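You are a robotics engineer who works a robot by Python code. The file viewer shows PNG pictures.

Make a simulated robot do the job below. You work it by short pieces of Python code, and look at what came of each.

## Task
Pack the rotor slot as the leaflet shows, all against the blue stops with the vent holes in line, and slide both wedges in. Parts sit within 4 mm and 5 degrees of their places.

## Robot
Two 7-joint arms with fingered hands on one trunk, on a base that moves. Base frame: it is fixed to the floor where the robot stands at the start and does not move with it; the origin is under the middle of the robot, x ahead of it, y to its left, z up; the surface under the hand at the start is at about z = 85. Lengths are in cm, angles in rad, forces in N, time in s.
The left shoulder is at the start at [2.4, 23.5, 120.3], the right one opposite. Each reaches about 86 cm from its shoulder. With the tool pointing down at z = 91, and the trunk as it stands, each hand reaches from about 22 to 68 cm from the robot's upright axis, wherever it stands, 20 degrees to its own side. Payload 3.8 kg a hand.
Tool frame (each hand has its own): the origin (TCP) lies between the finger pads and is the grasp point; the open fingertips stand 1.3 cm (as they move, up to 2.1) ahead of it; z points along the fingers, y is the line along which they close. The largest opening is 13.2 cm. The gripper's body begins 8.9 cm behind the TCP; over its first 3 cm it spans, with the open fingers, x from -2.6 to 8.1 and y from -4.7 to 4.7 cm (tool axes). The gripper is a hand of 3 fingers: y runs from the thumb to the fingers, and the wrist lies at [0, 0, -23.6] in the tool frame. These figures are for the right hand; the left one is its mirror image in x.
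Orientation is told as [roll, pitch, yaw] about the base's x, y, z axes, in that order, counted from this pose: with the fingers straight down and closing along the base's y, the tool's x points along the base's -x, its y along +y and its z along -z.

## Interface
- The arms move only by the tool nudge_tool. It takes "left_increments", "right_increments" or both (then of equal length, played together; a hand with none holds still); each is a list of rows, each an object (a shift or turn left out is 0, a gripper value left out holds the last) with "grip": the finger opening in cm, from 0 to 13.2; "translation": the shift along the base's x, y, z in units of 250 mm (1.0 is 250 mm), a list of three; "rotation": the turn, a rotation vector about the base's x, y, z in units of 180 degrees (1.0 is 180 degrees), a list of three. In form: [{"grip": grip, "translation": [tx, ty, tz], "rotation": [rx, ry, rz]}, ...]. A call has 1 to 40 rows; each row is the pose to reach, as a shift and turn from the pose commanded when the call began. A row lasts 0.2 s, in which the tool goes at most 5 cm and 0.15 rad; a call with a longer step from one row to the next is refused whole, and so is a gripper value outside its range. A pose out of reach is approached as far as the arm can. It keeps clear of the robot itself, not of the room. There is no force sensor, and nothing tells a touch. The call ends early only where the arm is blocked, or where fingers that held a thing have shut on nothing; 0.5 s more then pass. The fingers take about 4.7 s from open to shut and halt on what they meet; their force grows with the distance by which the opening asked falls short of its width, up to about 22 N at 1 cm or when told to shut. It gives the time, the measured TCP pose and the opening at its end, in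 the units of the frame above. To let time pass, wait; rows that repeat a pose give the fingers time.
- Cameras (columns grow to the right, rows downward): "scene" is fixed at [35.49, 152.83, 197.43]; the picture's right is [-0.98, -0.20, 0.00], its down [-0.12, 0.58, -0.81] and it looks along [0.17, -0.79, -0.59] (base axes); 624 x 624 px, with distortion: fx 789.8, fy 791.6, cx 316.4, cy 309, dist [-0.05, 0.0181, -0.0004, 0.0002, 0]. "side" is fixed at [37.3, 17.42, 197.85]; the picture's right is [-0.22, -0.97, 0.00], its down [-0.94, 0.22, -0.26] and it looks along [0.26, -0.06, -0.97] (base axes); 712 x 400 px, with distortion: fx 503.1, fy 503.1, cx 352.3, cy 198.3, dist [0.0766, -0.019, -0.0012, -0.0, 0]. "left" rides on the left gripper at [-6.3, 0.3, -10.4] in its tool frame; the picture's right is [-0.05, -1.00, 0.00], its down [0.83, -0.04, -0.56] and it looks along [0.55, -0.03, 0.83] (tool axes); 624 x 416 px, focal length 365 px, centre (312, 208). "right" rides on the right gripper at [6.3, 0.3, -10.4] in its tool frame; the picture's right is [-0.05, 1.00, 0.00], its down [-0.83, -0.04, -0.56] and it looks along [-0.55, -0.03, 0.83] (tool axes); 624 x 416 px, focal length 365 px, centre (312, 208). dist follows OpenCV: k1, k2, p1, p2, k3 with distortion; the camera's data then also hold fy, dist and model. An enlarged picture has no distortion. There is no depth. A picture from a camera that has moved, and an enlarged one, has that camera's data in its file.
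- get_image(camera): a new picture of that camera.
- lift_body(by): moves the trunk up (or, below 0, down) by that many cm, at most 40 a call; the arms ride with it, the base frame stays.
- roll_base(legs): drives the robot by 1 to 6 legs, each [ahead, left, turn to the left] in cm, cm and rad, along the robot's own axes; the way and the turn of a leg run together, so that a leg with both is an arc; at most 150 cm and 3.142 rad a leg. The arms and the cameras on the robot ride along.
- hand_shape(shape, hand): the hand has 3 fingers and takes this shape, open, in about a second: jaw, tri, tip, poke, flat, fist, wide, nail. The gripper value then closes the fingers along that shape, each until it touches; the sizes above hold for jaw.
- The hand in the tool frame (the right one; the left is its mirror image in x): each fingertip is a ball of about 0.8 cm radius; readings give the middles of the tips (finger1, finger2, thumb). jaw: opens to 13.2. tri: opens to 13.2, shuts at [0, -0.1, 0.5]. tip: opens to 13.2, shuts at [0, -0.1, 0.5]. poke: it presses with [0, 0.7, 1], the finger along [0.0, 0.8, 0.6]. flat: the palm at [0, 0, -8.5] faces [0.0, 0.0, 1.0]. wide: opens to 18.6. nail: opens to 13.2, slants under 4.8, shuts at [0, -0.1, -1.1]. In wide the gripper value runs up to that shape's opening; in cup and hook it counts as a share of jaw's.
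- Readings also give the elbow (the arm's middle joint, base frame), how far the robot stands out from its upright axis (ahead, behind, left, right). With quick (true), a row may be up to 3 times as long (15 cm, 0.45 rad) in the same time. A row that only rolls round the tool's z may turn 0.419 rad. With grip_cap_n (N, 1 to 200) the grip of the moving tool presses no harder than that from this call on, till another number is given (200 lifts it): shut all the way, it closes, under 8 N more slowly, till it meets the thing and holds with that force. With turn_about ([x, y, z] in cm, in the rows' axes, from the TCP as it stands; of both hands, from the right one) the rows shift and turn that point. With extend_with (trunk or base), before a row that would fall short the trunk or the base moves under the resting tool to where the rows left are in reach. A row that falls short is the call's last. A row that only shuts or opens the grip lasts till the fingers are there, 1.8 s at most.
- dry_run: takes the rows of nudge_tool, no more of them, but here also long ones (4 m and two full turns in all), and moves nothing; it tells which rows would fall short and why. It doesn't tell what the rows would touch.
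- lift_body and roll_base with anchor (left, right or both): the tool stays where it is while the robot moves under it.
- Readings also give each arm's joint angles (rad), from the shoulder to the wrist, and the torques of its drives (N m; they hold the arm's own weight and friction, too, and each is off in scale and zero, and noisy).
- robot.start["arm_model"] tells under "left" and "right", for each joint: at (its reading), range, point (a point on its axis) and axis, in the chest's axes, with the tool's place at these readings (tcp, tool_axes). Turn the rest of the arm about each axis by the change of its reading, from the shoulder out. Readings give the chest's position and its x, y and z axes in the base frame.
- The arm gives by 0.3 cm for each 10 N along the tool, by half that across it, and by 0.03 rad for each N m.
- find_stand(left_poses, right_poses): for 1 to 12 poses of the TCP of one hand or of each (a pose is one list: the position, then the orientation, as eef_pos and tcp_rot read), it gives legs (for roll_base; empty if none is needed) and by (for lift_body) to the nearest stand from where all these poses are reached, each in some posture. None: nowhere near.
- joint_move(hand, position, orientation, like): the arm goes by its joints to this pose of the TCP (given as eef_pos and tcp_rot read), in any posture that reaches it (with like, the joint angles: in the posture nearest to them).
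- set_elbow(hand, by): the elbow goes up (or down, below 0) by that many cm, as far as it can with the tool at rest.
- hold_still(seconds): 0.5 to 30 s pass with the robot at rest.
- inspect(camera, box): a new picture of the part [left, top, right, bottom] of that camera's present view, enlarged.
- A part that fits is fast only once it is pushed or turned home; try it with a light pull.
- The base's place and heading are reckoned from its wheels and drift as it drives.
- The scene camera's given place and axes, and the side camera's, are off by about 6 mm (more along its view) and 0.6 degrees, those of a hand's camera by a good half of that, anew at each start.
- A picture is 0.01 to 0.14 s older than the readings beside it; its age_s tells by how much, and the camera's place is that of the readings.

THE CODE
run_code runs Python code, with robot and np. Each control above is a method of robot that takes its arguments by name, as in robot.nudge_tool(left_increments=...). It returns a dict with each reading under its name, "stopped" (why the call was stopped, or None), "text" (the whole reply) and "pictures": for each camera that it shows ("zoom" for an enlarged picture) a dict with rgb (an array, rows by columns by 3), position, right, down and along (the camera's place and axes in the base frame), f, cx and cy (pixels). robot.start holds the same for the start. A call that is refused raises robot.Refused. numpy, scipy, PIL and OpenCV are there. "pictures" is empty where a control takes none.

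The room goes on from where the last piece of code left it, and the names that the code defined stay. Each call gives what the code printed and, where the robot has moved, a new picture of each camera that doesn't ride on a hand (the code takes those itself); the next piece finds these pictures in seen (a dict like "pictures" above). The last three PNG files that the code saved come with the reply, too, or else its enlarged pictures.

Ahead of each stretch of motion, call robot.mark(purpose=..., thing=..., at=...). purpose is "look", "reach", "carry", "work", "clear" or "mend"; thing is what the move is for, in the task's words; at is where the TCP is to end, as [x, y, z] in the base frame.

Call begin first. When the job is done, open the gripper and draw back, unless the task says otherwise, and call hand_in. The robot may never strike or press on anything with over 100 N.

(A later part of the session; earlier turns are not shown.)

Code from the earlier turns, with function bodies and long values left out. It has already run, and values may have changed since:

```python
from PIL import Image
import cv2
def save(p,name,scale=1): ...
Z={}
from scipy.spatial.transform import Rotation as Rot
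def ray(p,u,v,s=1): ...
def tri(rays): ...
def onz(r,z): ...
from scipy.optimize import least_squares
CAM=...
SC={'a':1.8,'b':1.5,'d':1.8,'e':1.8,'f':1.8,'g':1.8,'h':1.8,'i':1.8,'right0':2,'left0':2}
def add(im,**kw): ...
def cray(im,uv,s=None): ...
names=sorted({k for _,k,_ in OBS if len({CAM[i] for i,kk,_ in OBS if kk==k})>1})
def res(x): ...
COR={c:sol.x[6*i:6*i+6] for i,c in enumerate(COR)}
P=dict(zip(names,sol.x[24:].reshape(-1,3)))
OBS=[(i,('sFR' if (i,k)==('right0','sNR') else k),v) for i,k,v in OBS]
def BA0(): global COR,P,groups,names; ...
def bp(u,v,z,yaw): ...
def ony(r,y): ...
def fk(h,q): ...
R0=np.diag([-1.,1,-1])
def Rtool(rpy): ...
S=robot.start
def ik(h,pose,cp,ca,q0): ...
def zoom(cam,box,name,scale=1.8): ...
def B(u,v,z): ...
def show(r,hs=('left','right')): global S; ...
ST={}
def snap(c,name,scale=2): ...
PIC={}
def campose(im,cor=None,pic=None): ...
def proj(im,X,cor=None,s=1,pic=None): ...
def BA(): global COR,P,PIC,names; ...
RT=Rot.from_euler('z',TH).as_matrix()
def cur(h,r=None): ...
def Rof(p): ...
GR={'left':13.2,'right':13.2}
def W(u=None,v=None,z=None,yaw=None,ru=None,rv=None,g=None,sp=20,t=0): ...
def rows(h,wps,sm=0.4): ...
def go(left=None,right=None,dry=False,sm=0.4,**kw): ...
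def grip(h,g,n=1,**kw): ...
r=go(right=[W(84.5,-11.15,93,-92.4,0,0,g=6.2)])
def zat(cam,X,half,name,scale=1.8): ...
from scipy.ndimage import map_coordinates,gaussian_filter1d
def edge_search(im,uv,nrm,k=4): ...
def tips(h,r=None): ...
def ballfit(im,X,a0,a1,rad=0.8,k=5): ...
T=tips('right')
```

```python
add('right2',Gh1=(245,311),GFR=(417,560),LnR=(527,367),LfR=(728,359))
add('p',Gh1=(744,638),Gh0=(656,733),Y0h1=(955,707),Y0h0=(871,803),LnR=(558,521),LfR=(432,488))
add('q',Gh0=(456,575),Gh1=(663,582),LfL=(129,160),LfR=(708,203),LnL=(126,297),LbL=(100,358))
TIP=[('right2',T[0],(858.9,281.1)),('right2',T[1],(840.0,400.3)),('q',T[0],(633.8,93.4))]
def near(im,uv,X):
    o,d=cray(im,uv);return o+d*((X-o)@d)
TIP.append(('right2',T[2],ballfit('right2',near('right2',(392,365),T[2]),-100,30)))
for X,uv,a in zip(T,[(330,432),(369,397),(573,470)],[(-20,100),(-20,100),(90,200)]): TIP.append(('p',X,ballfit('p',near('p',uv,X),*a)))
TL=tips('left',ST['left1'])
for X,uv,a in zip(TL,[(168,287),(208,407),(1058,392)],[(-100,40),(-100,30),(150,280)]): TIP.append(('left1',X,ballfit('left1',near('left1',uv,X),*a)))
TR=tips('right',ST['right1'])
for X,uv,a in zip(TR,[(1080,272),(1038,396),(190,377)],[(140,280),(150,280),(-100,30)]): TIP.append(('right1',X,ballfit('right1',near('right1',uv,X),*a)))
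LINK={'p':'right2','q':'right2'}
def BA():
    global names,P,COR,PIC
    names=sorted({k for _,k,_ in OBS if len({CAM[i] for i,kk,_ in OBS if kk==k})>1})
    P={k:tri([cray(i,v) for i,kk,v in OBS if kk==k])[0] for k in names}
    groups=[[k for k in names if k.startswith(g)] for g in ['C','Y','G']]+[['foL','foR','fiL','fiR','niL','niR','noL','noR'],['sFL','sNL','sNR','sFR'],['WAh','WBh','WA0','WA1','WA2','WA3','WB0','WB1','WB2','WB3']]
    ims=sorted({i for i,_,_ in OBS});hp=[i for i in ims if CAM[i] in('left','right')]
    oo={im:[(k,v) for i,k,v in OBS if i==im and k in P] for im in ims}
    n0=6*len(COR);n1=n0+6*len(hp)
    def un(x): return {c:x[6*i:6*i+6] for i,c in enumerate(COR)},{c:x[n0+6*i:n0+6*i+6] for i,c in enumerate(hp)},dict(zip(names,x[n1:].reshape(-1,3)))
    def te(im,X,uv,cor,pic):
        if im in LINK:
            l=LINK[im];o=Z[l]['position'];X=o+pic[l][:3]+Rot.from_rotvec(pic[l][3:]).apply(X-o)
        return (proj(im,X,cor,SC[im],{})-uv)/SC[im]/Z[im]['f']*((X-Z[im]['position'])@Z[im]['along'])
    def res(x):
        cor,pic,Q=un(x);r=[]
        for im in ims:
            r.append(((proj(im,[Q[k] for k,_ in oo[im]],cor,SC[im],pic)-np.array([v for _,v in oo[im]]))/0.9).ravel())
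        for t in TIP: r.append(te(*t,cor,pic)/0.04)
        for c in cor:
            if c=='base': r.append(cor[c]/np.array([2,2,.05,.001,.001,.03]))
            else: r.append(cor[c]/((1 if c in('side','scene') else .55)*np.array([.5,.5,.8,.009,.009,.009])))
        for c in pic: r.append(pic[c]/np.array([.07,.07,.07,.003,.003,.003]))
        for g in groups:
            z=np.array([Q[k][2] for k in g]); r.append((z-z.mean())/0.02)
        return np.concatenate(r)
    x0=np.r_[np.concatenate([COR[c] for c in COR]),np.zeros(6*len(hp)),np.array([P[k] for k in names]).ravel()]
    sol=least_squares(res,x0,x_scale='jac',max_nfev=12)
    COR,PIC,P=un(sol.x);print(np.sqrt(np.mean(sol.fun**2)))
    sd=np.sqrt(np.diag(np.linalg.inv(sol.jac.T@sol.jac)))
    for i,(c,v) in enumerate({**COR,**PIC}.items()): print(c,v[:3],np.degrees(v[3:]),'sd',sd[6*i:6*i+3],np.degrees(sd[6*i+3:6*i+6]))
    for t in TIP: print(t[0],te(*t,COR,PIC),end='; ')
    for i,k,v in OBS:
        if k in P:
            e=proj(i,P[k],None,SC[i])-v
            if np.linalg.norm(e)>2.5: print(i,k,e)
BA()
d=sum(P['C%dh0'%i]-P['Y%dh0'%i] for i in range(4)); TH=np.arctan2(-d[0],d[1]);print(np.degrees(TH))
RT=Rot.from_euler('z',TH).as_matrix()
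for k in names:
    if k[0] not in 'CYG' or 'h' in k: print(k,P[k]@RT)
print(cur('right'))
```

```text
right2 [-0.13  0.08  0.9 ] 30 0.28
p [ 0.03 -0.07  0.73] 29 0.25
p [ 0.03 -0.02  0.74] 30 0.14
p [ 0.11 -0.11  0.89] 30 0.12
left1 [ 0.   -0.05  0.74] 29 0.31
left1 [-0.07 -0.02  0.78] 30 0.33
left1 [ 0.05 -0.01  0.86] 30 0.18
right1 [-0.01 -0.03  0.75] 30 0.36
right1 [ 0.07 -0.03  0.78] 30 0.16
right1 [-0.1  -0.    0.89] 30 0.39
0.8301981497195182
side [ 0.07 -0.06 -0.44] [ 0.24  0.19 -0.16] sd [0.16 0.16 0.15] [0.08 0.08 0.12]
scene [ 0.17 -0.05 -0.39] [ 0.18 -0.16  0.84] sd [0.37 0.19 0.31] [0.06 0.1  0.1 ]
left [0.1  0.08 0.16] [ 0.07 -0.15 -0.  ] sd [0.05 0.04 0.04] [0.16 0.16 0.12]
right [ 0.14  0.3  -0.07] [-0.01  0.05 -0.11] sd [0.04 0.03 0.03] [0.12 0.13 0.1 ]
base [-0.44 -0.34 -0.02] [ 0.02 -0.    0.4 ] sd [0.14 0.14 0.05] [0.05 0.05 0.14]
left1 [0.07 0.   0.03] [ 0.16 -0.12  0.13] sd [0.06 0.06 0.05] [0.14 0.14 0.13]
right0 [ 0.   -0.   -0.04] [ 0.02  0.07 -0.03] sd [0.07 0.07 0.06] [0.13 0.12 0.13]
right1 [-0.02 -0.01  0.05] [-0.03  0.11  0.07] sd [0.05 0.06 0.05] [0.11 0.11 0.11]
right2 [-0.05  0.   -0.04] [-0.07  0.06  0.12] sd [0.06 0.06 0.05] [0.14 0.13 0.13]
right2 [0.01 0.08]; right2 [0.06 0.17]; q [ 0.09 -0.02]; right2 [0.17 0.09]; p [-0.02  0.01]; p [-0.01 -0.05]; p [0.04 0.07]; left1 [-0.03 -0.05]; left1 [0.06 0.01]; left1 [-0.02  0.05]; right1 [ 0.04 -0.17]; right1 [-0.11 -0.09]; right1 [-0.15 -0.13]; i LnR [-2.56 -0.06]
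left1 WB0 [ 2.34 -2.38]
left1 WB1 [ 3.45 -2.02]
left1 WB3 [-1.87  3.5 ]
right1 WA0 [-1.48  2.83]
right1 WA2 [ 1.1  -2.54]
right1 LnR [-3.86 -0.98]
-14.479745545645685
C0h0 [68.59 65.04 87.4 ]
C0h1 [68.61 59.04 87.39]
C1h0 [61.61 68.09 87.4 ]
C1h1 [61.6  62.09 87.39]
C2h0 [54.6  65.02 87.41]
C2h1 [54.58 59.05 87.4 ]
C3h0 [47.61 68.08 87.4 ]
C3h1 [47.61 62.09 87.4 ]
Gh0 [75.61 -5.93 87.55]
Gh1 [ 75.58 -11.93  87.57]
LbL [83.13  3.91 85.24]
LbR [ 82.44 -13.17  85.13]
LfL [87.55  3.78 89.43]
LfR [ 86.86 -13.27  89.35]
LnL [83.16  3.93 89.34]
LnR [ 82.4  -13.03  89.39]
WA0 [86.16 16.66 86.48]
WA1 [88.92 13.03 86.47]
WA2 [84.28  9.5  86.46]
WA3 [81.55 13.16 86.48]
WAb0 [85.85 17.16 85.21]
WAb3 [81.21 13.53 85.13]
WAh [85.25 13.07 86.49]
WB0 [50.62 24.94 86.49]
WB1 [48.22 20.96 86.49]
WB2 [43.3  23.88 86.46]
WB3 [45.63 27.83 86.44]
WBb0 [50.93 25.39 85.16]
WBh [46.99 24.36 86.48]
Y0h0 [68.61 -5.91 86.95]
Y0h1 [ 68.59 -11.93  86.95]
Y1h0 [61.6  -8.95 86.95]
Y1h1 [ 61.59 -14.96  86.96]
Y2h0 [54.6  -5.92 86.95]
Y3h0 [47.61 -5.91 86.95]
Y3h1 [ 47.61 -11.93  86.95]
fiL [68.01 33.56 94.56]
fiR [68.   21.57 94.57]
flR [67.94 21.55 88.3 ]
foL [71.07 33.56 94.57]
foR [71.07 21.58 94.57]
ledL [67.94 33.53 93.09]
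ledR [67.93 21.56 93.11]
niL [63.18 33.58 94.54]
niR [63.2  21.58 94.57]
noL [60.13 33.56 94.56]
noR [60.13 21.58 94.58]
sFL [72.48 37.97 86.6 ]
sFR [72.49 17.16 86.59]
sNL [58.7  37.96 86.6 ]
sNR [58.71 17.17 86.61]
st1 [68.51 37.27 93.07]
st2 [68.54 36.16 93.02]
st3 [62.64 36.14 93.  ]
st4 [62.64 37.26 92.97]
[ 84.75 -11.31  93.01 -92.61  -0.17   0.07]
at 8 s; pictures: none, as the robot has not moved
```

```python
ST['right0']=ST['left0']=robot.start
snap('right','t1',0);snap('left','t2',0)
for im in['right0','right1','right2','t1','left0','left1','t2']:
    h=CAM[im];s=ST[im];R=Rtool(s[h+'_tcp_rot']);p=Z[im]
    ca=np.array(s['chest axes']).T;f=fk(h,s[h+'_joint angles'])
    print(im,R.T@(p['position']-s[h+'_eef_pos']),100*R.T@p['right'],100*R.T@p['along'],'fk',s['chest position']+ca@f[0]-s[h+'_eef_pos'])
print(S['text'])
```

```text
right0 [  6.08   0.45 -10.42] [-5.33 99.86 -0.08] [-55.46  -2.88  83.16] fk [ 0.02 -0.02 -0.04]
right1 [  6.09   0.33 -10.25] [-5.3  99.86 -0.13] [-55.5   -2.85  83.14] fk [ 0.06 -0.07 -0.06]
right2 [  6.41   0.26 -10.29] [-5.02 99.87  0.27] [-55.38  -3.01  83.21] fk [-0.03  0.05 -0.04]
t1 [  6.41   0.26 -10.29] [-5.02 99.87  0.27] [-55.38  -3.01  83.21] fk [-0.03  0.05 -0.04]
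left0 [ -6.31   0.49 -10.4 ] [ -5.2  -99.86  -0.09] [55.54 -2.97 83.1 ] fk [-0.08 -0.01 -0.01]
left1 [ -6.36   0.43 -10.46] [ -5.2  -99.87   0.23] [55.48 -2.69 83.16] fk [ 0.11 -0.02 -0.1 ]
t2 [ -6.43   0.45 -10.42] [ -5.24 -99.87   0.16] [55.47 -2.77 83.15] fk [ 0.13 -0.01  0.03]
time_s: 8.0
left_eef_pos: [80.06, 28.76, 117.54]
left_tcp_rot: [-0.001, -0.001, -0.253]
left_gripper_width: 13.19
left_shape: jaw
left_fingertips: [[-1.2, 7.43, 0.49], [1.18, 7.41, 0.47], [0.07, -7.48, 0.38]]
left_joint angles: [1.84, 1.117, -1.134, 1.559, -1.248, 1.887, -0.649]
left_joint torques: [13.09, 3.45, 5.07, -0.12, -0.05, -0.06, 0.04]
left_elbow: [66.96, 53.53, 131.02]
right_eef_pos: [79.23, -32.14, 93.01]
right_tcp_rot: [-0.001, -0.003, -1.869]
right_gripper_width: 6.18
right_shape: jaw
right_fingertips: [[1.21, 3.93, 0.51], [-1.14, 3.93, 0.45], [-0.05, -3.96, 0.45]]
right_joint angles: [1.745, 0.881, -2.086, 0.782, 2.269, -1.241, 0.113]
right_joint torques: [19.28, 5.89, 2.81, -1.93, -0.07, 0.13, 0.26]
right_elbow: [51.3, -24.48, 124.65]
right joints allow a turn about the tool's z of: [2.967, -3.142]
trunk travel left (down, up): [-48.1, 0.1]
robot x, y, heading: [30.68, 19.55, -0.257]
stands out: [67.2, 28.0, 48.8, 45.2]
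chest position: [28.64, 19.96, 118.37]
chest axes: [[0.961, -0.2478, -0.123], [0.2497, 0.9683, 0.0], [0.1191, -0.0307, 0.9924]]
at 8 s; pictures: none, as the robot has not moved
```

```python
def mount(h):
    s=1 if h=='right' else -1
    r=np.array([-0.052,s*0.9986,0]);a=np.array([-s*0.5546,-0.0289,0.8316]);M=np.array([r,np.cross(a,r),a]).T;U,_,Vt=np.linalg.svd(M)
    return np.array([s*6.3,0.33,-10.4]),U@Vt
TOOL={}
def fixpic(im):
    h=CAM[im];s=ST[im];p=Z[im];mp,mR=mount(h)
    if 'raw' not in p: p['raw']={k:p[k] for k in('position','right','down','along')}
    w=p['raw'];R1=Rtool(s[h+'_tcp_rot']);R2=np.array([w['right'],w['down'],w['along']]).T@mR.T
    R=Rot.from_matrix(np.array([R1,R2])).mean().as_matrix();t2=w['position']-R@mp;t=(np.array(s[h+'_eef_pos'])+t2)/2
    p['position']=t+R@mp;p['right'],p['down'],p['along']=(R@mR).T;TOOL[im]=(t,R,t2)
for im in['right0','right1','right2','left0','left1']: fixpic(im)
def tipsof(im): t,R,_=TOOL[im];return t+np.array(ST[im][CAM[im]+'_fingertips'])@R.T
TIP=[(im,min(tipsof(LINK.get(im,im)),key=lambda Y:np.linalg.norm(Y-X)),uv) for im,X,uv in TIP]
BA()
d=sum(P['C%dh0'%i]-P['Y%dh0'%i] for i in range(4)); TH=np.arctan2(-d[0],d[1]);print(np.degrees(TH))
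RT=Rot.from_euler('z',TH).as_matrix()
for k in names:
    if k[0] not in 'CYG' or 'h' in k: print(k,P[k]@RT)
RTold=Rot.from_euler('z',-14.616904,degrees=True).as_matrix()
CMD={'right':np.r_[(RTold@[84.5,-11.15,93])@RT,-92.4-14.616904-np.degrees(TH),0,0],'left':cur('left')}
print(cur('right'),TOOL['right2'][0]@RT,CMD)
```

```text
0.7545795230081355
side [ 0.16 -0.08 -0.5 ] [ 0.21  0.16 -0.14] sd [0.16 0.16 0.15] [0.08 0.08 0.12]
scene [ 0.14 -0.03 -0.63] [ 0.16 -0.15  0.83] sd [0.37 0.19 0.31] [0.06 0.1  0.1 ]
left [-0.01  0.05  0.1 ] [ 0.06 -0.21 -0.05] sd [0.05 0.04 0.04] [0.16 0.16 0.12]
right [0.09 0.26 0.1 ] [ 0.06  0.08 -0.04] sd [0.04 0.03 0.03] [0.12 0.13 0.1 ]
base [-0.48 -0.27  0.  ] [ 0.   -0.02  0.39] sd [0.14 0.14 0.05] [0.05 0.05 0.14]
left1 [ 0.05  0.   -0.03] [ 0.16 -0.13  0.11] sd [0.06 0.06 0.05] [0.14 0.14 0.13]
right0 [ 0.   -0.   -0.01] [-0.   -0.02 -0.02] sd [0.07 0.07 0.06] [0.13 0.12 0.13]
right1 [0.   0.   0.06] [-0.06  0.03  0.08] sd [0.05 0.06 0.05] [0.11 0.11 0.11]
right2 [-0.05 -0.   -0.04] [0.04 0.03 0.07] sd [0.06 0.06 0.05] [0.14 0.13 0.13]
right2 [-0.   -0.06]; right2 [0.05 0.04]; q [-0.02 -0.01]; right2 [ 0.07 -0.01]; p [-0.03  0.02]; p [-0.02 -0.03]; p [0.02 0.07]; left1 [-0.04 -0.05]; left1 [0.05 0.02]; left1 [-0.01  0.05]; right1 [ 0.05 -0.  ]; right1 [-0.1   0.07]; right1 [-0.06  0.03]; left1 WB0 [ 2.32 -2.4 ]
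left1 WB1 [ 3.43 -2.04]
left1 WB3 [-1.87  3.47]
right1 WA0 [-1.47  2.79]
right1 WA2 [ 1.14 -2.56]
right1 LnR [-4.02 -0.93]
-14.48949152554273
C0h0 [68.57 65.15 87.27]
C0h1 [68.59 59.14 87.26]
C1h0 [61.58 68.21 87.26]
C1h1 [61.56 62.2  87.26]
C2h0 [54.56 65.14 87.27]
C2h1 [54.54 59.15 87.27]
C3h0 [47.55 68.2  87.26]
C3h1 [47.55 62.2  87.26]
Gh0 [75.6  -5.96 87.39]
Gh1 [ 75.58 -11.98  87.41]
LbL [83.14  3.89 85.09]
LbR [ 82.45 -13.21  84.98]
LfL [87.57  3.76 89.28]
LfR [ 86.87 -13.33  89.21]
LnL [83.17  3.92 89.2 ]
LnR [ 82.41 -13.09  89.24]
WA0 [86.17 16.67 86.33]
WA1 [88.94 13.03 86.32]
WA2 [84.29  9.5  86.31]
WA3 [81.55 13.17 86.33]
WAb0 [85.87 17.18 85.06]
WAb3 [81.21 13.54 84.98]
WAh [85.26 13.08 86.34]
WB0 [50.56 24.97 86.34]
WB1 [48.16 20.98 86.34]
WB2 [43.22 23.91 86.31]
WB3 [45.57 27.86 86.29]
WBb0 [50.87 25.42 85.01]
WBh [46.92 24.39 86.34]
Y0h0 [68.59 -5.95 86.8 ]
Y0h1 [ 68.57 -11.97  86.8 ]
Y1h0 [61.57 -8.99 86.8 ]
Y1h1 [ 61.55 -15.02  86.8 ]
Y2h0 [54.55 -5.95 86.8 ]
Y3h0 [47.55 -5.95 86.79]
Y3h1 [ 47.54 -11.97  86.79]
fiL [67.99 33.61 94.43]
fiR [67.98 21.59 94.44]
flR [67.92 21.58 88.16]
foL [71.05 33.6  94.44]
foR [71.06 21.6  94.44]
ledL [67.92 33.58 92.95]
ledR [67.91 21.59 92.98]
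niL [63.15 33.63 94.41]
niR [63.17 21.6  94.44]
noL [60.1  33.6  94.43]
noR [60.09 21.6  94.45]
sFL [72.47 38.03 86.45]
sFR [72.48 17.18 86.44]
sNL [58.66 38.01 86.46]
sNR [58.67 17.19 86.46]
st1 [68.49 37.32 92.93]
st2 [68.52 36.21 92.88]
st3 [62.61 36.19 92.86]
st4 [62.61 37.31 92.84]
[ 84.75 -11.29  93.01 -92.6   -0.17   0.07] [ 84.71 -11.23  92.95] {'right': array([ 84.47, -11.34,  93.  , -92.53,   0.  ,   0.  ]), 'left': array([ 70.32,  47.88, 117.54,  -0.01,  -0.06,  -0.06])}
at 8 s; pictures: none, as the robot has not moved
```

```python
CMD['right']=np.array([84.66,-11.24,92.93,-92.55,0,0]);CMD['left']=np.r_[(TOOL['left1'][0]+PIC['left1'][:3])@RT,0.05,0,0]
def rows(h,wps,sm=0.4):
    p0=CMD[h].copy();T=[0];Q=[p0];G=[];g=GR[h]
    for w in wps:
        q=np.array([a if b is None else b for a,b in zip(Q[-1],w['p'])],float)
        dt=max(np.linalg.norm(q[:3]-Q[-1][:3])/w['sp'],np.radians(np.linalg.norm(q[3:]-Q[-1][3:]))/0.72,w['t'],0.01)
        if w['g'] is not None: g=w['g']
        G.append((T[-1],g));T.append(T[-1]+dt);Q.append(q)
    Q=np.array(Q);n=int(np.ceil((T[-1]+sm)/0.2));out=[]
    for t in np.linspace(0,T[-1]+sm,n+1)[1:]:
        ts=np.linspace(t-sm,t,21);q=np.array([np.interp(ts,T,Q[:,i]).mean() for i in range(6)])
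        gg=[g_ for t_,g_ in G if t_<=max(t-sm,0)+1e-9][-1]
        rv=RT@Rot.from_matrix(Rof(q)@Rof(p0).T).as_rotvec()
        out.append({'grip':float(gg),'translation':[float(a) for a in RT@(q[:3]-p0[:3])/25],'rotation':[float(a) for a in rv/np.pi]})
    return out,Q[-1]
def show(r,hs=('left','right')):
    global S
    S=r
    print('t',r['time_s'],'stopped',r['stopped'])
    for h in hs: print(h,'cmd',CMD[h],'err',cur(h)-CMD[h],'w',r[h+'_gripper_width'],'el',np.array(r[h+'_elbow'])@RT,'\n   q',np.array(r[h+'_joint angles']),'tq',r[h+'_joint torques'],'tips',r[h+'_fingertips'])
def go(left=None,right=None,dry=False,sm=0.4,**kw):
    RR={h:rows(h,w,sm) for h,w in(('left',left),('right',right)) if w};R={h:v[0] for h,v in RR.items()}
    n=max(len(v) for v in R.values());R={h:v+[v[-1]]*(n-len(v)) for h,v in R.items()}
    a={h+'_increments':v for h,v in R.items()}
    if dry: print(n,robot.dry_run(**a)['text']);return
    r=robot.nudge_tool(**a,**kw)
    for h in R: GR[h]=R[h][-1]['grip'];CMD[h]=RR[h][1]
    show(r,list(R))
    if r['stopped']: print(r['text']);raise RuntimeError('stopped')
    return r
def snap(c,name,scale=2):
    r=robot.get_image(camera=c); p=r['pictures'][c]; Z[name]=p;CAM[name]=c;SC[name]=scale or 1;ST[name]=S;PIC.pop(name,None);fixpic(name)
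    if scale: save(p,name+'.png',scale)
r=go(right=[W(84.72,-11.32,87.8,-92.45,sp=10)])
r=grip('right',3.0,grip_cap_n=12)
snap('right','r3');print(TOOL['r3'][2]@RT)
```

```text
t 9.4 stopped None
right cmd [ 84.72 -11.32  87.8  -92.45   0.     0.  ] err [-0.06 -0.14  0.04 -0.03 -0.17  0.06] w 6.18 el [ 56.39 -10.62 121.27] 
   q [ 1.64  0.84 -2.05  0.72  2.25 -1.18  0.1 ] tq [18.85, 6.56, 2.38, -2.18, 0.0, 0.1, 0.21] tips [[1.21, 3.93, 0.51], [-1.14, 3.93, 0.45], [-0.05, -3.96, 0.45]]
t 10.4 stopped None
right cmd [ 84.72 -11.32  87.8  -92.45   0.     0.  ] err [-0.05 -0.12  0.01 -0.03 -0.17  0.06] w 4.17 el [ 56.39 -10.62 121.27] 
   q [ 1.64  0.84 -2.05  0.72  2.25 -1.18  0.1 ] tq [19.28, 6.76, 2.85, -2.19, 0.06, 0.09, 0.23] tips [[1.23, 2.88, 0.46], [-1.24, 2.79, 0.51], [0.05, -2.93, 0.36]]
[[1.23, 2.88, 0.46], [-1.24, 2.79, 0.51], [0.05, -2.93, 0.36]]
[ 84.73 -11.32  87.8 ]
at 10 s; pictures: scene, side, r3.png
```

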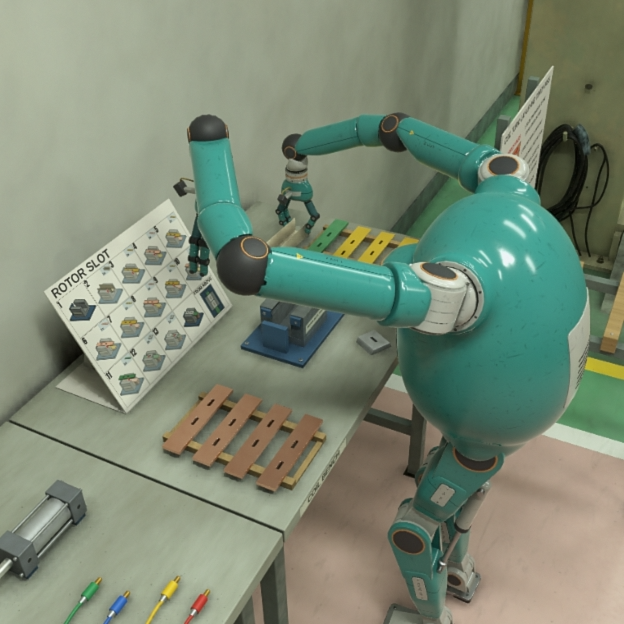

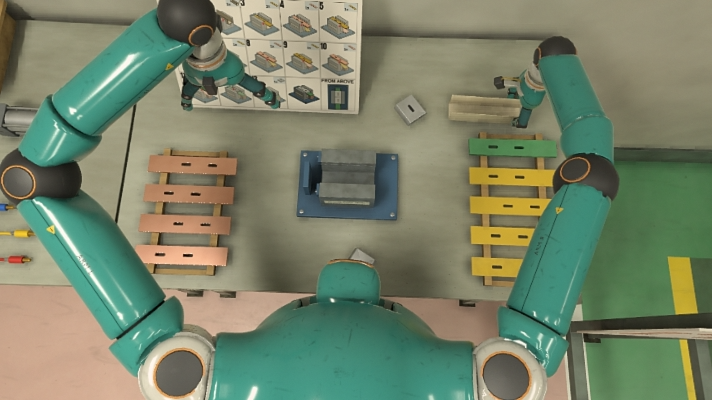

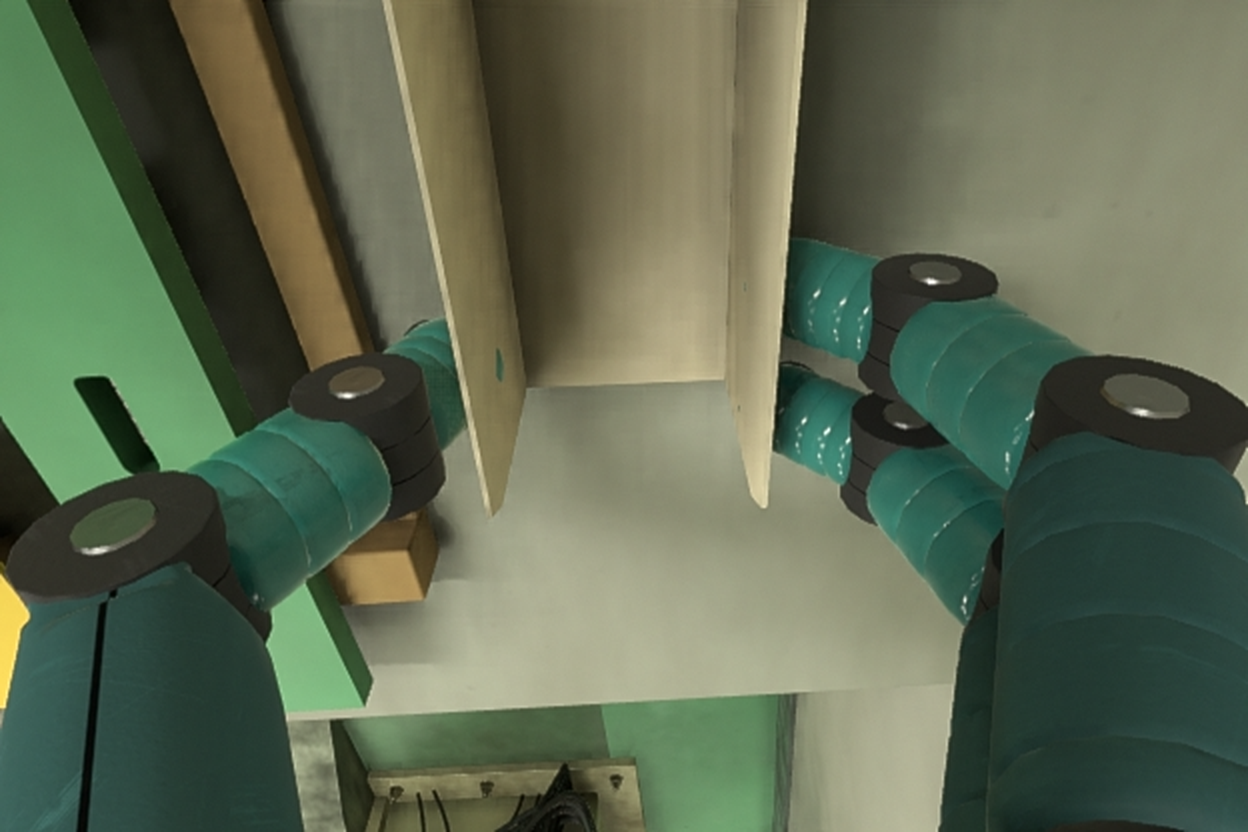

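```python
UC=65.575
robot.mark(purpose='carry',thing='slot liner',at=B(UC,18.8,91))
r=go(right=[W(z=92,sp=12),W(77,1,99.5,-91.5),W(UC,18.8,99.3,-90),W(z=98,sp=6)],left=[W(68.58,69.15,93,90,0,0,g=5.4)],sm=0.6)
snap('right','r4');snap('left','l4');print(TOOL['r4'][2]@RT,TOOL['l4'][2]@RT)
zat('side',(UC,26,95),66,'s4',1.8)
```

```text
t 13.9 stopped None
left cmd [68.58 69.15 93.   90.    0.    0.  ] err [ 0.15 -0.15 -0.06  0.01 -0.06 -0.06] w 5.4 el [ 41.68  78.75 124.22] 
   q [ 1.39  1.51 -1.44  1.68 -1.42  1.3   0.45] tq [10.57, 6.66, 5.8, 0.19, -0.05, -0.07, 0.06] tips [[-1.17, 3.54, 0.58], [1.23, 3.49, 0.45], [-0.02, -3.62, 0.45]]
right cmd [ 65.58  18.8   98.   -90.     0.     0.  ] err [-0.08  0.08  0.12 -0.19 -0.   -0.17] w 4.17 el [ 52.94  -2.26 138.64] 
   q [ 2.27  0.75 -2.13  1.86  2.15 -0.91  1.15] tq [14.56, 5.05, 4.09, -1.8, -0.01, 0.13, 0.2] tips [[1.23, 2.88, 0.46], [-1.24, 2.79, 0.51], [0.05, -2.93, 0.36]]
[65.48 18.75 98.04] [68.8  69.1  92.92]
at 14 s; pictures: scene, side, r4.png, l4.png, s4.png
```

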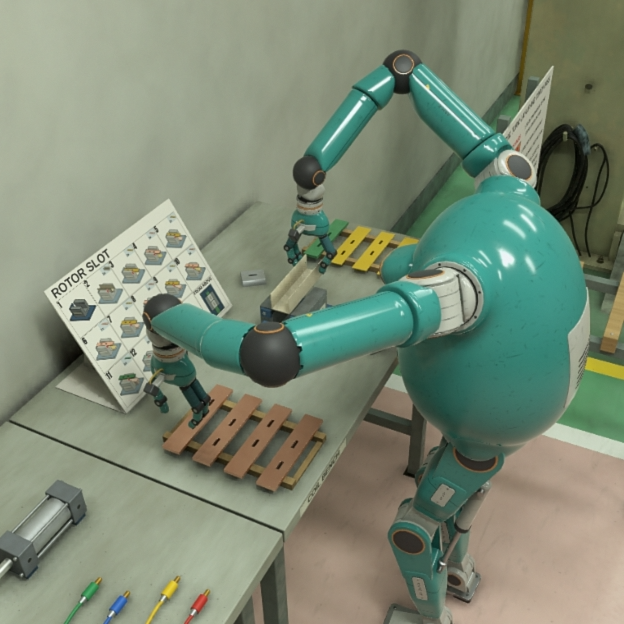

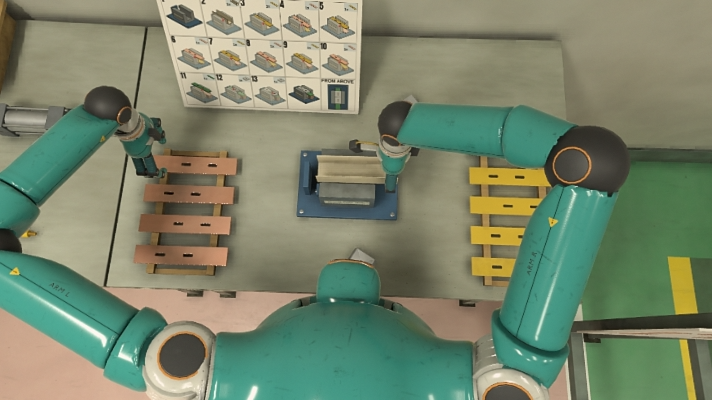

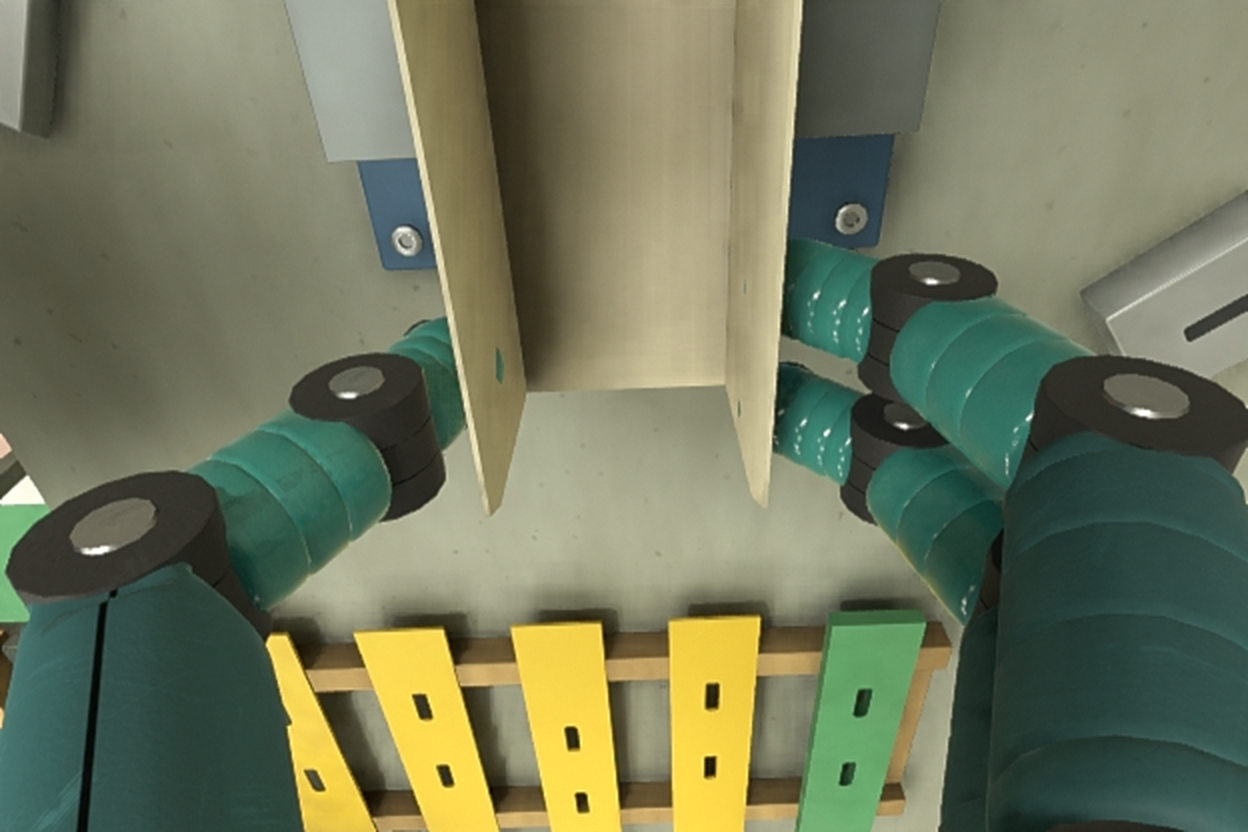

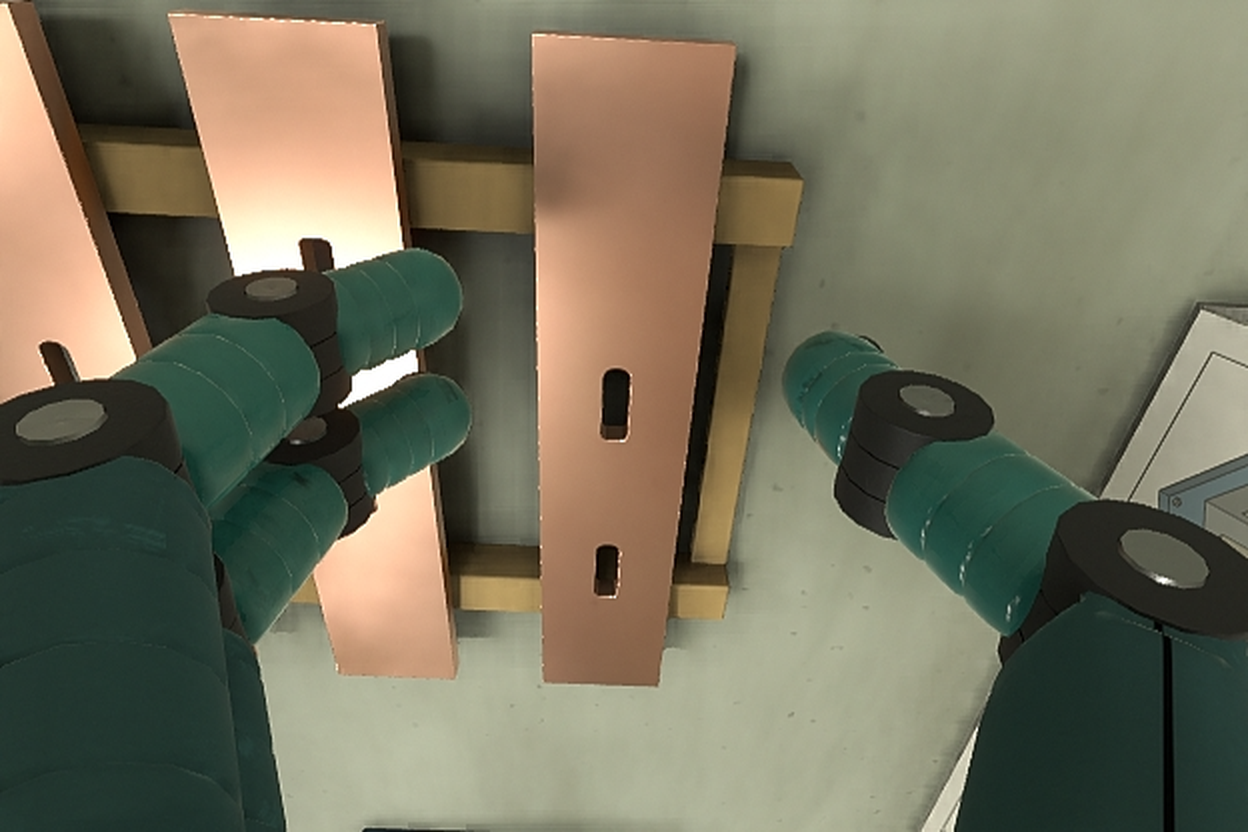

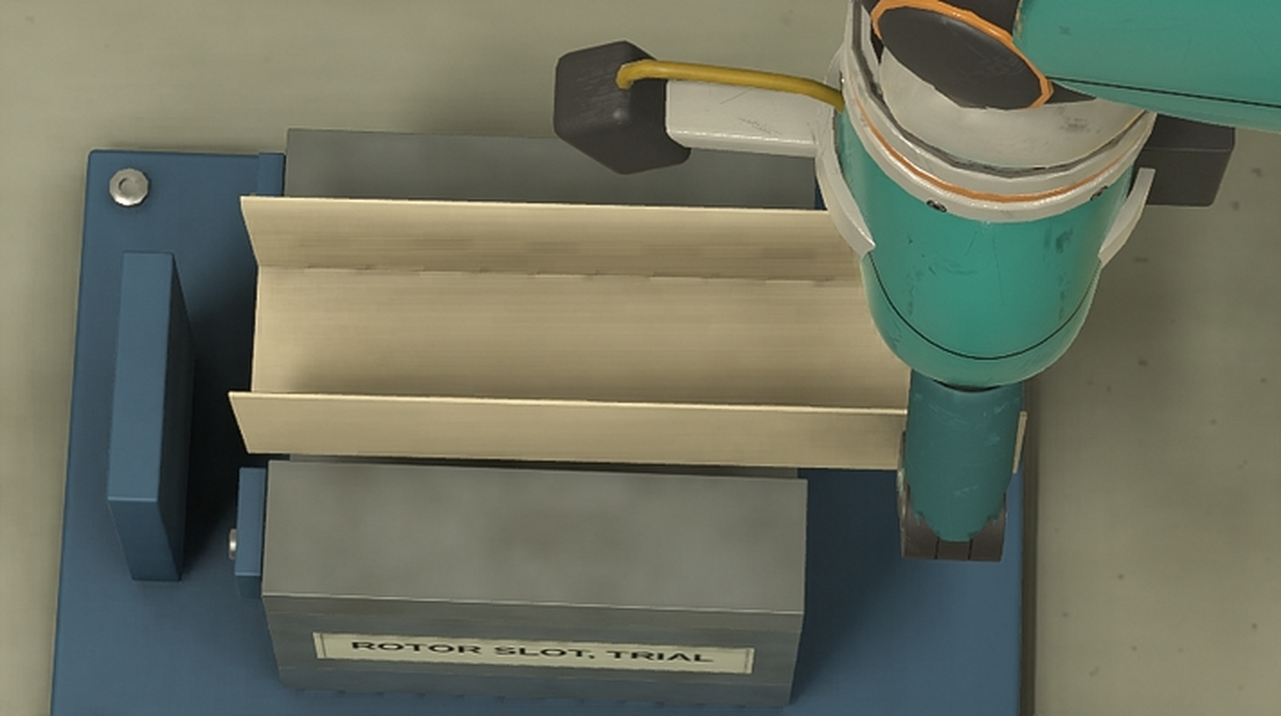

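```python
def Tp(x,X): return (Rot.from_rotvec(np.radians(x[3:6])).apply(X)+x[:3])@RT.T
def samp(edges,step=0.3):
    X=[];D=[]
    for a,b in edges:
        a=np.array(a,float);b=np.array(b,float);L=np.linalg.norm(b-a);n=max(int(L/step),3)
        t=np.linspace(min(.25/L,.25),1-min(.25/L,.25),n);X+=list(a+np.outer(t,b-a));D+=[(b-a)/L]*n
    return np.array(X),np.array(D)
def fitgen(items,x0,sig,ks=(8,4,2,2),draw=None):
    # items: (im, edges, fun(x,X)->uv)
    x=np.array(x0,float);SS=[samp(e) for _,e,_ in items]
    for k in ks:
        M=[]
        for (im,_,f),(X,D) in zip(items,SS):
            uv=f(x,X);t=f(x,X+.01*D)-uv;t/=np.linalg.norm(t,axis=1)[:,None];n=np.stack([-t[:,1],t[:,0]],1)
            m,ok=edge_search(im,uv,n,k);M.append((X[ok],m[ok],n[ok]))
        rs=lambda x:[((f(x,X)-m)*n).sum(1) for (_,_,f),(X,m,n) in zip(items,M)]
        def rr(x):
            r=np.concatenate(rs(x));c=max(k/5,.4);return np.r_[np.sign(r)*np.sqrt(np.log1p((r/c)**2))*c/1.0,(x-x0)/sig]
        s=least_squares(rr,x,x_scale=np.array(sig,float));x=s.x
    print(' fit',[(it[0],len(r),round(float(np.median(np.abs(r))),2),round(float((np.abs(r)<.8).mean()),2)) for it,r in zip(items,rs(x))],'sd',np.sqrt(np.diag(np.linalg.inv(s.jac.T@s.jac))))
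    if draw:
        for (im,e,f),(X,D) in zip(items,SS):
            a=cv2.resize(Z[im]['rgb'],None,fx=2,fy=2,interpolation=cv2.INTER_CUBIC)
            for q in f(x,X):
                cv2.circle(a,tuple(int(round(c*16)) for c in (q+.5)*2-.5),20,(255,0,0),-1,cv2.LINE_AA,4)
            Image.fromarray(a).save('ov_'+im+'.png')
    return x
def fitpart(ie,x0,sig=(.5,.5,.5,2,2,2),**kw):
    return fitgen([(im,e,(lambda x,X,im=im:proj(im,Tp(x,X)))) for im,e in ie.items()],x0,sig,**kw)
def toolof(im):
    h=CAM[im];t,R,_=TOOL[im];o=Z[im]['position'];Rp=Rot.from_rotvec(PIC[im][3:]).as_matrix()
    t=o+PIC[im][:3]+Rp@(t-o);return np.r_[t@RT,np.degrees(Rot.from_matrix(RT.T@Rp@R@R0).as_euler('zxy'))]
def fitcam(im,edges,**kw):
    x=fitgen([(im,edges,lambda x,X:proj(im,X@RT.T,None,1,{im:np.r_[x[:3],np.radians(x[3:])]}))],np.zeros(6),(.15,.15,.15,.4,.4,.4),**kw)
    PIC[im]=np.r_[x[:3],np.radians(x[3:])];t=toolof(im);print(im,'pic',x,'tool',t,'-cmd',t-CMD[CAM[im]]);return t
def rect(u0,u1,v0,v1,z): return [((u0,v0,z),(u0,v1,z)),((u1,v0,z),(u1,v1,z)),((u0,v0,z),(u1,v0,z)),((u0,v1,z),(u1,v1,z))]
PB={k:v@RT for k,v in P.items()}
STR={}
for k in['C0','C1','C2','C3','Y0','Y1','Y2','Y3','G']:
    c=[PB[k+s] for s in('FL','FR','NL','NR') if k+s in PB];print(k,*c)
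    h0=PB[k+'h0'];turned=k in('C0','C2','Y1');u=np.mean([PB[k+s][0] for s in('h0','h1') if k+s in PB])
    STR[k]=np.array([u,h0[1]-(1.5 if turned else 4.51),h0[2]])
def sedges(k): u,v,z=STR[k];return rect(u-2,u+2,v-10.02,v+10.02,z)
def circ(c,r,n=8): an=np.linspace(0,2*np.pi,n+1);p=[c+r*np.array([np.cos(a),np.sin(a),0]) for a in an];return list(zip(p[:-1],p[1:]))
CORE=rect(60.09,63.16,21.6,33.61,94.435)+rect(67.985,71.055,21.6,33.61,94.435)
e=[((60.09,21.6,94.435),(60.09,26,94.435)),((71.055,21.6,94.435),(71.055,26,94.435)),((60.09,21.6,94.435),(61.6,21.6,94.435)),((69,21.6,94.435),(71.055,21.6,94.435))]+sedges('Y0')+sedges('Y1')+sedges('Y2')
fitcam('r4',e,ks=(5,3,2))
fitcam('l4',sedges('C0')+sedges('C1'),ks=(5,3,2))
zat('scene',(UC,26,96),52,'c4',0)
hw=2.235
LE={'s4':[((-hw,-4.5,0),(-hw,8.5,0)),((hw,-3.5,4.2),(hw,8.5,4.2)),((-hw,8.5,0),(-hw,8.5,4.2)),((hw,8.5,0),(hw,8.5,4.2)),((-1,8.5,.12),(hw,8.5,.12))],
'c4':[((-hw,-4.5,0),(-hw,8.5,0)),((hw,-4.5,4.2),(hw,8.5,4.2)),((-hw,8.5,0),(hw,8.5,0)),((hw,8.5,0),(hw,8.5,4.2))],
'r4':[((-hw,-8.5,4.2),(-hw,0,4.2)),((hw,-8.5,4.2),(hw,0,4.2)),((-2,-8.5,.12),(2,-8.5,.12)),((-hw+.1,-8.5,0),(-hw+.1,-8.5,3.8)),((hw-.1,-8.5,0),(hw-.1,-8.5,3.8))]}
x=fitpart(LE,[UC,25.4,95.1,-1,0,0],draw=True);print(x)
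```

```text
C0 [70.54 73.67 87.25] [70.56 53.62 87.24] [66.55 73.64 87.24] [66.57 53.66 87.25]
C1 [63.51 73.71 87.25] [63.53 53.61 87.24] [59.55 73.64 87.25] [59.56 53.65 87.24]
C2 [56.52 73.7  87.25] [56.51 53.64 87.24] [52.54 73.64 87.25] [52.54 53.69 87.25]
C3 [49.51 73.7  87.25] [49.51 53.63 87.25] [45.53 73.68 87.26] [45.57 53.67 87.25]
Y0 [70.55 -0.48 86.8 ] [ 70.55 -20.53  86.8 ] [66.59 -0.46 86.79] [ 66.63 -20.49  86.8 ]
Y1 [63.52 -0.48 86.8 ] [ 63.54 -20.48  86.8 ] [59.56 -0.5  86.79]
Y2 [56.51 -0.47 86.79] [52.54 -0.48 86.8 ] [ 52.61 -20.52  86.8 ]
Y3 [49.52 -0.47 86.8 ] [ 49.51 -20.51  86.79] [45.55 -0.48 86.8 ] [ 45.57 -20.47  86.79]
G [77.55 -0.48 87.4 ] [ 77.58 -20.52  87.38] [73.59 -0.45 87.39] [ 73.61 -20.48  87.39]
 fit [('r4', 400, 0.2, 0.95)] sd [0.04 0.03 0.03 0.08 0.12 0.03]
r4 pic [-0.13  0.16 -0.08 -0.18 -0.09  0.3 ] tool [ 65.38  18.91  98.02 -89.85  -0.16  -0.28] -cmd [-0.2   0.11  0.02  0.15 -0.16 -0.28]
 fit [('l4', 280, 0.19, 0.9)] sd [0.05 0.03 0.03 0.09 0.17 0.04]
l4 pic [ 0.01  0.14 -0.06  0.17  0.13  0.02] tool [68.71 69.22 92.86 90.02  0.11  0.12] -cmd [ 0.13  0.07 -0.14  0.02  0.11  0.12]
 fit [('s4', 121, 0.27, 0.9), ('c4', 114, 0.17, 0.94), ('r4', 69, 0.33, 0.81)] sd [0.01 0.01 0.01 0.08 0.18 0.05]
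[65.42 25.58 95.2  -2.42  0.45 -0.29]
at 14 s; pictures: ov_s4.png, ov_c4.png, ov_r4.png
```

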